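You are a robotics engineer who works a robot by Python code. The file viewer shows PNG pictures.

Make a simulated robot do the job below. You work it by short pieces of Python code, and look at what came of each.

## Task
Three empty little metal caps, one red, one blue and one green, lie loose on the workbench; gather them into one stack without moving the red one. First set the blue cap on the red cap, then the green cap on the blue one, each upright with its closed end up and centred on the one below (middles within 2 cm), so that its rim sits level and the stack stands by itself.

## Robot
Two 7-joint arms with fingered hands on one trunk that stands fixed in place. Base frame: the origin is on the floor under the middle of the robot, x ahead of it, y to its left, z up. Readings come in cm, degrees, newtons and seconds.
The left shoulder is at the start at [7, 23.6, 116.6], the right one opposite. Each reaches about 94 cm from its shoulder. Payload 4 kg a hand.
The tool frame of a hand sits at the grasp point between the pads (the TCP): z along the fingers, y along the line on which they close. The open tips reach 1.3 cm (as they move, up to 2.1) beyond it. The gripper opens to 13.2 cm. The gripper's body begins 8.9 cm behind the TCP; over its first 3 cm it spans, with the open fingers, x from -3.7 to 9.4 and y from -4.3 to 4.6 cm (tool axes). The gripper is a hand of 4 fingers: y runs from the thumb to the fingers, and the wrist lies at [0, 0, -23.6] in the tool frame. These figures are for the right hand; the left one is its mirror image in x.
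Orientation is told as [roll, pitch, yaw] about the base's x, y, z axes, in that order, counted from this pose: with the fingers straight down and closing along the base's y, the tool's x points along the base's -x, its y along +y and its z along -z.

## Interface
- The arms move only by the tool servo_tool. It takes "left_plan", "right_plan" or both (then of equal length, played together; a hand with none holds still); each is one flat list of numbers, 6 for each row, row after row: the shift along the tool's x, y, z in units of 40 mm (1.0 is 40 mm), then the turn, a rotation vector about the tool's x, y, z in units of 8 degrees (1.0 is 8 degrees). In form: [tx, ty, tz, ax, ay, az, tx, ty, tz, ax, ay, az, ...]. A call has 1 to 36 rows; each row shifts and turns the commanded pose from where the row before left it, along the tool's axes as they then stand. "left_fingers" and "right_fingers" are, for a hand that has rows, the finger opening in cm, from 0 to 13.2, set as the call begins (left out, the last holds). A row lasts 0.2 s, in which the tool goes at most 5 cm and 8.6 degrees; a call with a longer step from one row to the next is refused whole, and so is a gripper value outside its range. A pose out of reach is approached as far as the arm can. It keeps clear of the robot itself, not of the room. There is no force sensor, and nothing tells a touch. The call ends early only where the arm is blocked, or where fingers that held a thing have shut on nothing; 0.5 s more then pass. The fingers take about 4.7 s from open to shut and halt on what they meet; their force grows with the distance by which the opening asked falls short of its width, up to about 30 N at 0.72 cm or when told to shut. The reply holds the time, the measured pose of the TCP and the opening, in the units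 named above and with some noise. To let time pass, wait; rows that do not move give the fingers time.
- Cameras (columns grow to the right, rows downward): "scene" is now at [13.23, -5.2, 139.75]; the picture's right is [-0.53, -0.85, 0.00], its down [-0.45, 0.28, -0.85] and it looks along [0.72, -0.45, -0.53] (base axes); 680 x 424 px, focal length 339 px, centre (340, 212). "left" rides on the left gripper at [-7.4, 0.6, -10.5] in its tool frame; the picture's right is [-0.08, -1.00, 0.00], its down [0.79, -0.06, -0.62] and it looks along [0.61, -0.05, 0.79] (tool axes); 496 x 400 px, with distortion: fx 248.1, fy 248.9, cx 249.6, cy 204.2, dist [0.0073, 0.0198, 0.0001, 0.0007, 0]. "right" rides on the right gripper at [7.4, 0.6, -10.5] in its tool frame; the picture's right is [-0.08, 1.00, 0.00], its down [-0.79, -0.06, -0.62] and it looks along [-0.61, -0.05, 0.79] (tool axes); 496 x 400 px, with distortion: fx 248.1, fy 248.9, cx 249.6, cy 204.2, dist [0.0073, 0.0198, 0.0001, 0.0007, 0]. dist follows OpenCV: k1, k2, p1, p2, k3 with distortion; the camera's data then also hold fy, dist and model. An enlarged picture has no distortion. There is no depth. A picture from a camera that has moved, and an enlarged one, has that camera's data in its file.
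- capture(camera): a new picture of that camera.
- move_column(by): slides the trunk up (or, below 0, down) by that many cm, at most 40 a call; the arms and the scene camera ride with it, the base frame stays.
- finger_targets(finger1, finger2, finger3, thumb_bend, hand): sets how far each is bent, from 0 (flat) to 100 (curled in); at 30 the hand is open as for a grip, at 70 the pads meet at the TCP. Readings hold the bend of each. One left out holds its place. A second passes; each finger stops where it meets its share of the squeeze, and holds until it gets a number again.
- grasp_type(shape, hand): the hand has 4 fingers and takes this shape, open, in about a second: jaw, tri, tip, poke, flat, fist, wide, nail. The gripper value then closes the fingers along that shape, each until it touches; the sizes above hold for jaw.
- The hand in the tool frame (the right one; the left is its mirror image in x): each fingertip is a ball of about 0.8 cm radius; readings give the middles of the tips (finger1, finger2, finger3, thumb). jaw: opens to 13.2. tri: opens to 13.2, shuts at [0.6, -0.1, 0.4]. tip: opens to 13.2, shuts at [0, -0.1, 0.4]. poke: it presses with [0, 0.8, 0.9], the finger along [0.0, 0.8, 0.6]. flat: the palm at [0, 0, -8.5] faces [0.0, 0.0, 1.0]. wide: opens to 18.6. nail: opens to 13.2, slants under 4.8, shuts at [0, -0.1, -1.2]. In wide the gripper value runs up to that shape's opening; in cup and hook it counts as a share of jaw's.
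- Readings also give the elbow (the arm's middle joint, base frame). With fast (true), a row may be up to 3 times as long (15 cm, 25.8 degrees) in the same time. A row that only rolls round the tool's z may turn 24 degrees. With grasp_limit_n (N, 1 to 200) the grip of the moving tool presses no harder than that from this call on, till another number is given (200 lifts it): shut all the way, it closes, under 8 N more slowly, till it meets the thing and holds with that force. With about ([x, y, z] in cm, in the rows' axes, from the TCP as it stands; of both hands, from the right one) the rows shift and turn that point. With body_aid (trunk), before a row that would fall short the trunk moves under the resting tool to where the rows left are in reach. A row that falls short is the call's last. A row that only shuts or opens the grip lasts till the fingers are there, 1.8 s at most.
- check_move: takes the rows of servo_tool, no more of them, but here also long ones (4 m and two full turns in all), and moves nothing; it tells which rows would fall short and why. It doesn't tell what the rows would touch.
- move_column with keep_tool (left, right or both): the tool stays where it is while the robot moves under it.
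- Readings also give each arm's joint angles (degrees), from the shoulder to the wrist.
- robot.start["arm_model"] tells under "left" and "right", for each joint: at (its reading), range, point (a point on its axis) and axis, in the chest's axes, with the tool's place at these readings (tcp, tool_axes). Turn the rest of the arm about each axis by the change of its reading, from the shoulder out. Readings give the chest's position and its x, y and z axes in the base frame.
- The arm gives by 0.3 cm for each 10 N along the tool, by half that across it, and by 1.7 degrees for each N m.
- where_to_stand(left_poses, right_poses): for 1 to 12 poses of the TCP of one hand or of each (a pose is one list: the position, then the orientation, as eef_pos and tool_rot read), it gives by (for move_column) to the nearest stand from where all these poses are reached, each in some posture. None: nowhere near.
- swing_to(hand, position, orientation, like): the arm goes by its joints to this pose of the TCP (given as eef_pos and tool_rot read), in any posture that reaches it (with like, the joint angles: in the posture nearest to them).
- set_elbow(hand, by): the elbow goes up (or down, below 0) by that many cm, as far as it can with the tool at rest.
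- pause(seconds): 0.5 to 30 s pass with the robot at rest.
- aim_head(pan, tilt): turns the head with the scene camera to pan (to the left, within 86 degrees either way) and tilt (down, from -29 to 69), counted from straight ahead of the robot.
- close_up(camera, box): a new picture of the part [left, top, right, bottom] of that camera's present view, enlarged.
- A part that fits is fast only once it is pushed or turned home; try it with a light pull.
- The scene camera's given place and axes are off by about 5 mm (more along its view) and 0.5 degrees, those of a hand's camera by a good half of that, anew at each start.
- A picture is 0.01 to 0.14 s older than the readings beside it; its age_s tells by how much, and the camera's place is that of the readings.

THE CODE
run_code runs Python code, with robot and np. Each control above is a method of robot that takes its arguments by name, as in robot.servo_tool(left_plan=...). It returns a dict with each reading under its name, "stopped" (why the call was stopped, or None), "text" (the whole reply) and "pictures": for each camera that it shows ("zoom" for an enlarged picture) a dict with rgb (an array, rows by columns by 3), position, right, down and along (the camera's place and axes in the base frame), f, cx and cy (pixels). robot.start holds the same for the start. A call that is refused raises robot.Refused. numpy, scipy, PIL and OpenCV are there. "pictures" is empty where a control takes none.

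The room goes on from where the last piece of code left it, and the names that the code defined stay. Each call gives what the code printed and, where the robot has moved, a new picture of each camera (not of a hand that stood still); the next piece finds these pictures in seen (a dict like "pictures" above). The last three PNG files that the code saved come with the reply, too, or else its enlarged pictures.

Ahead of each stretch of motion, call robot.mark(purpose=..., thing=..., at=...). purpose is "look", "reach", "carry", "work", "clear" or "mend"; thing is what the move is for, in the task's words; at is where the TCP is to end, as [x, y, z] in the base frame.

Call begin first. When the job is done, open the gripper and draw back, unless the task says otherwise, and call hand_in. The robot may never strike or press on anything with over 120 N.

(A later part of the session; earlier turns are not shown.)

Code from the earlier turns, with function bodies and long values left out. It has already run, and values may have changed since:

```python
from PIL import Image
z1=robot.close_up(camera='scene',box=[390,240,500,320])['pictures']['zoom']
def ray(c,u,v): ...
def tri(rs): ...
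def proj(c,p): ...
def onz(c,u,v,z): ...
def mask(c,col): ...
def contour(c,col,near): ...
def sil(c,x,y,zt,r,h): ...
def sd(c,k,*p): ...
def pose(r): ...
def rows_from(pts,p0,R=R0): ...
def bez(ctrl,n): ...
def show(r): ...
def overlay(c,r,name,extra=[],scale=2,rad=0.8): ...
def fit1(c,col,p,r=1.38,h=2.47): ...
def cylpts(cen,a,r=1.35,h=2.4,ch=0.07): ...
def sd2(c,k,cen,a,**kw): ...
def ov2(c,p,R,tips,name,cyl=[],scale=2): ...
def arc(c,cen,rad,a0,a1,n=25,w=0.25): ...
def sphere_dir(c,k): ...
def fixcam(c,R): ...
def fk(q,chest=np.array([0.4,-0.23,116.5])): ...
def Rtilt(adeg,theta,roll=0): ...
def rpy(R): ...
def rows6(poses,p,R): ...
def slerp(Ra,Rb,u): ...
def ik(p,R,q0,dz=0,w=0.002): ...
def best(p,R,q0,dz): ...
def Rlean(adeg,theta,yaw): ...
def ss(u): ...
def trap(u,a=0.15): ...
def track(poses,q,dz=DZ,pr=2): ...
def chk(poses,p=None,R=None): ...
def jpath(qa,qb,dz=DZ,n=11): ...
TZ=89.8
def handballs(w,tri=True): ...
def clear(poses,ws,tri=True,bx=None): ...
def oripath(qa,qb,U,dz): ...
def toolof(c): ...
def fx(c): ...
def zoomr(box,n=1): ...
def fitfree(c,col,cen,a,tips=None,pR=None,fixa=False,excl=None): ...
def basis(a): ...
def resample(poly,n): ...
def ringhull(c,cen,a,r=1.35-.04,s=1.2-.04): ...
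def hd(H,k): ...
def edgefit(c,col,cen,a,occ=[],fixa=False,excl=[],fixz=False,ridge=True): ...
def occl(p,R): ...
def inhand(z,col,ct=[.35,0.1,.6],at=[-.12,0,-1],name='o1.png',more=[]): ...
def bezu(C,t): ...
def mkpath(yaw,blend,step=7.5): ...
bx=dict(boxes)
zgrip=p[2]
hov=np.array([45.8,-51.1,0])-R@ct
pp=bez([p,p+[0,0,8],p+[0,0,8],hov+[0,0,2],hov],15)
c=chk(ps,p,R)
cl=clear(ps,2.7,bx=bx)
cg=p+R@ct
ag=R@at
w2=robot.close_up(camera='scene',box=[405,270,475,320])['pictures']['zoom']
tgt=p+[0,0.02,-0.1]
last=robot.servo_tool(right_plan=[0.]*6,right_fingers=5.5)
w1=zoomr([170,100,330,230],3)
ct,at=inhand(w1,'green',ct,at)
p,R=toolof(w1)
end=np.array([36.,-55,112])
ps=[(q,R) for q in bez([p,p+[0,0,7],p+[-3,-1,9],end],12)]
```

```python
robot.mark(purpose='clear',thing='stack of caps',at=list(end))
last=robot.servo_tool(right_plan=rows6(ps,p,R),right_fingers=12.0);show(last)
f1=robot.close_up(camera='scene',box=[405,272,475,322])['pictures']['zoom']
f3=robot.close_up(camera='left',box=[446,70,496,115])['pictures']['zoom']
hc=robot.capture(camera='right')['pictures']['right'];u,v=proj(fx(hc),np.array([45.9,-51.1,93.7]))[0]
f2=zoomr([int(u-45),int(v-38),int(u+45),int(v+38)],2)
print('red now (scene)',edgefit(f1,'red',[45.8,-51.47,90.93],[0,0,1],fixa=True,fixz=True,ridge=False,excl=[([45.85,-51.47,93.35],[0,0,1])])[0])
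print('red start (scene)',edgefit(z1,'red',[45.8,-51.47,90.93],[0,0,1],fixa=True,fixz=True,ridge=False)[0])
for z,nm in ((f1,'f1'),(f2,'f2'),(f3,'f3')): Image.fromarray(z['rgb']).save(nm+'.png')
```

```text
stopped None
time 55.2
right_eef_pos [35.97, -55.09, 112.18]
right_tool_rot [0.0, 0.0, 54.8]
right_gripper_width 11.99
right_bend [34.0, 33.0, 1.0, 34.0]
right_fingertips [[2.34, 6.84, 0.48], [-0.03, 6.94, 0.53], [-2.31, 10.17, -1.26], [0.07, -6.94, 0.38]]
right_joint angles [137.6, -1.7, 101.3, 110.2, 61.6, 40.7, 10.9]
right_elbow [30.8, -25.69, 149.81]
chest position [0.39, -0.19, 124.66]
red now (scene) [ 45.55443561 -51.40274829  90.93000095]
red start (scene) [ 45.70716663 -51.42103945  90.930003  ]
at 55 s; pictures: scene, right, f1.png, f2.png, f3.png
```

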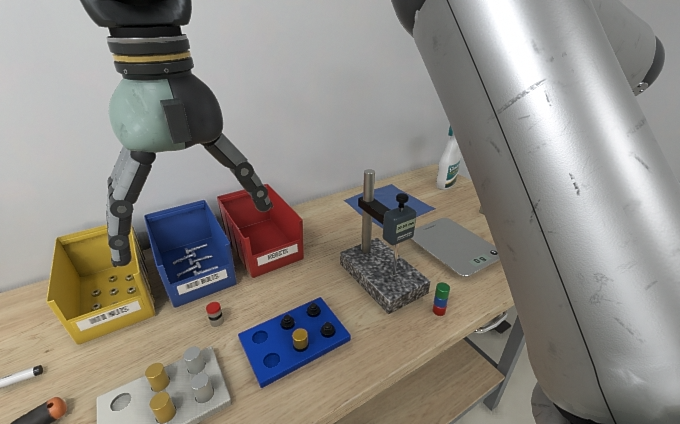

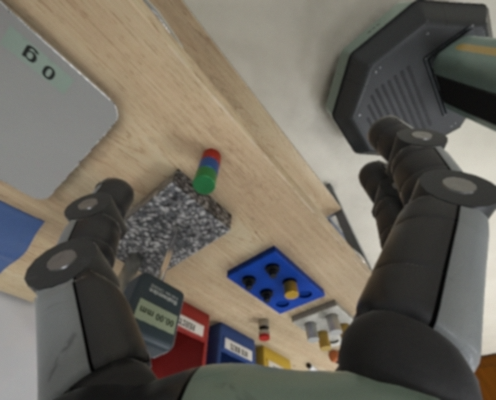

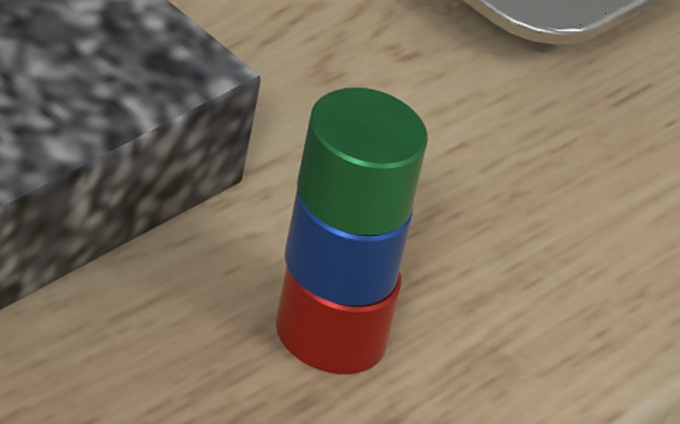

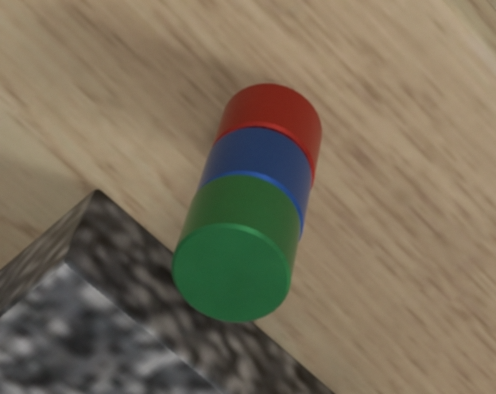

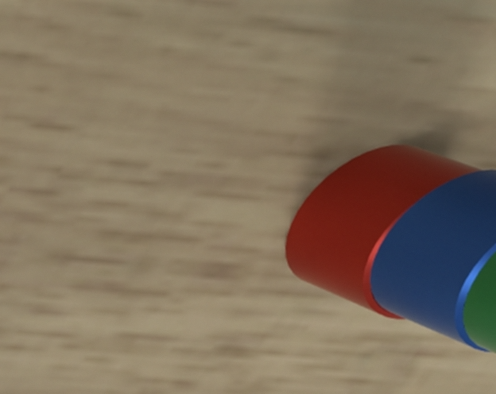

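Request:
hand_in()

```text
Handed in.
```

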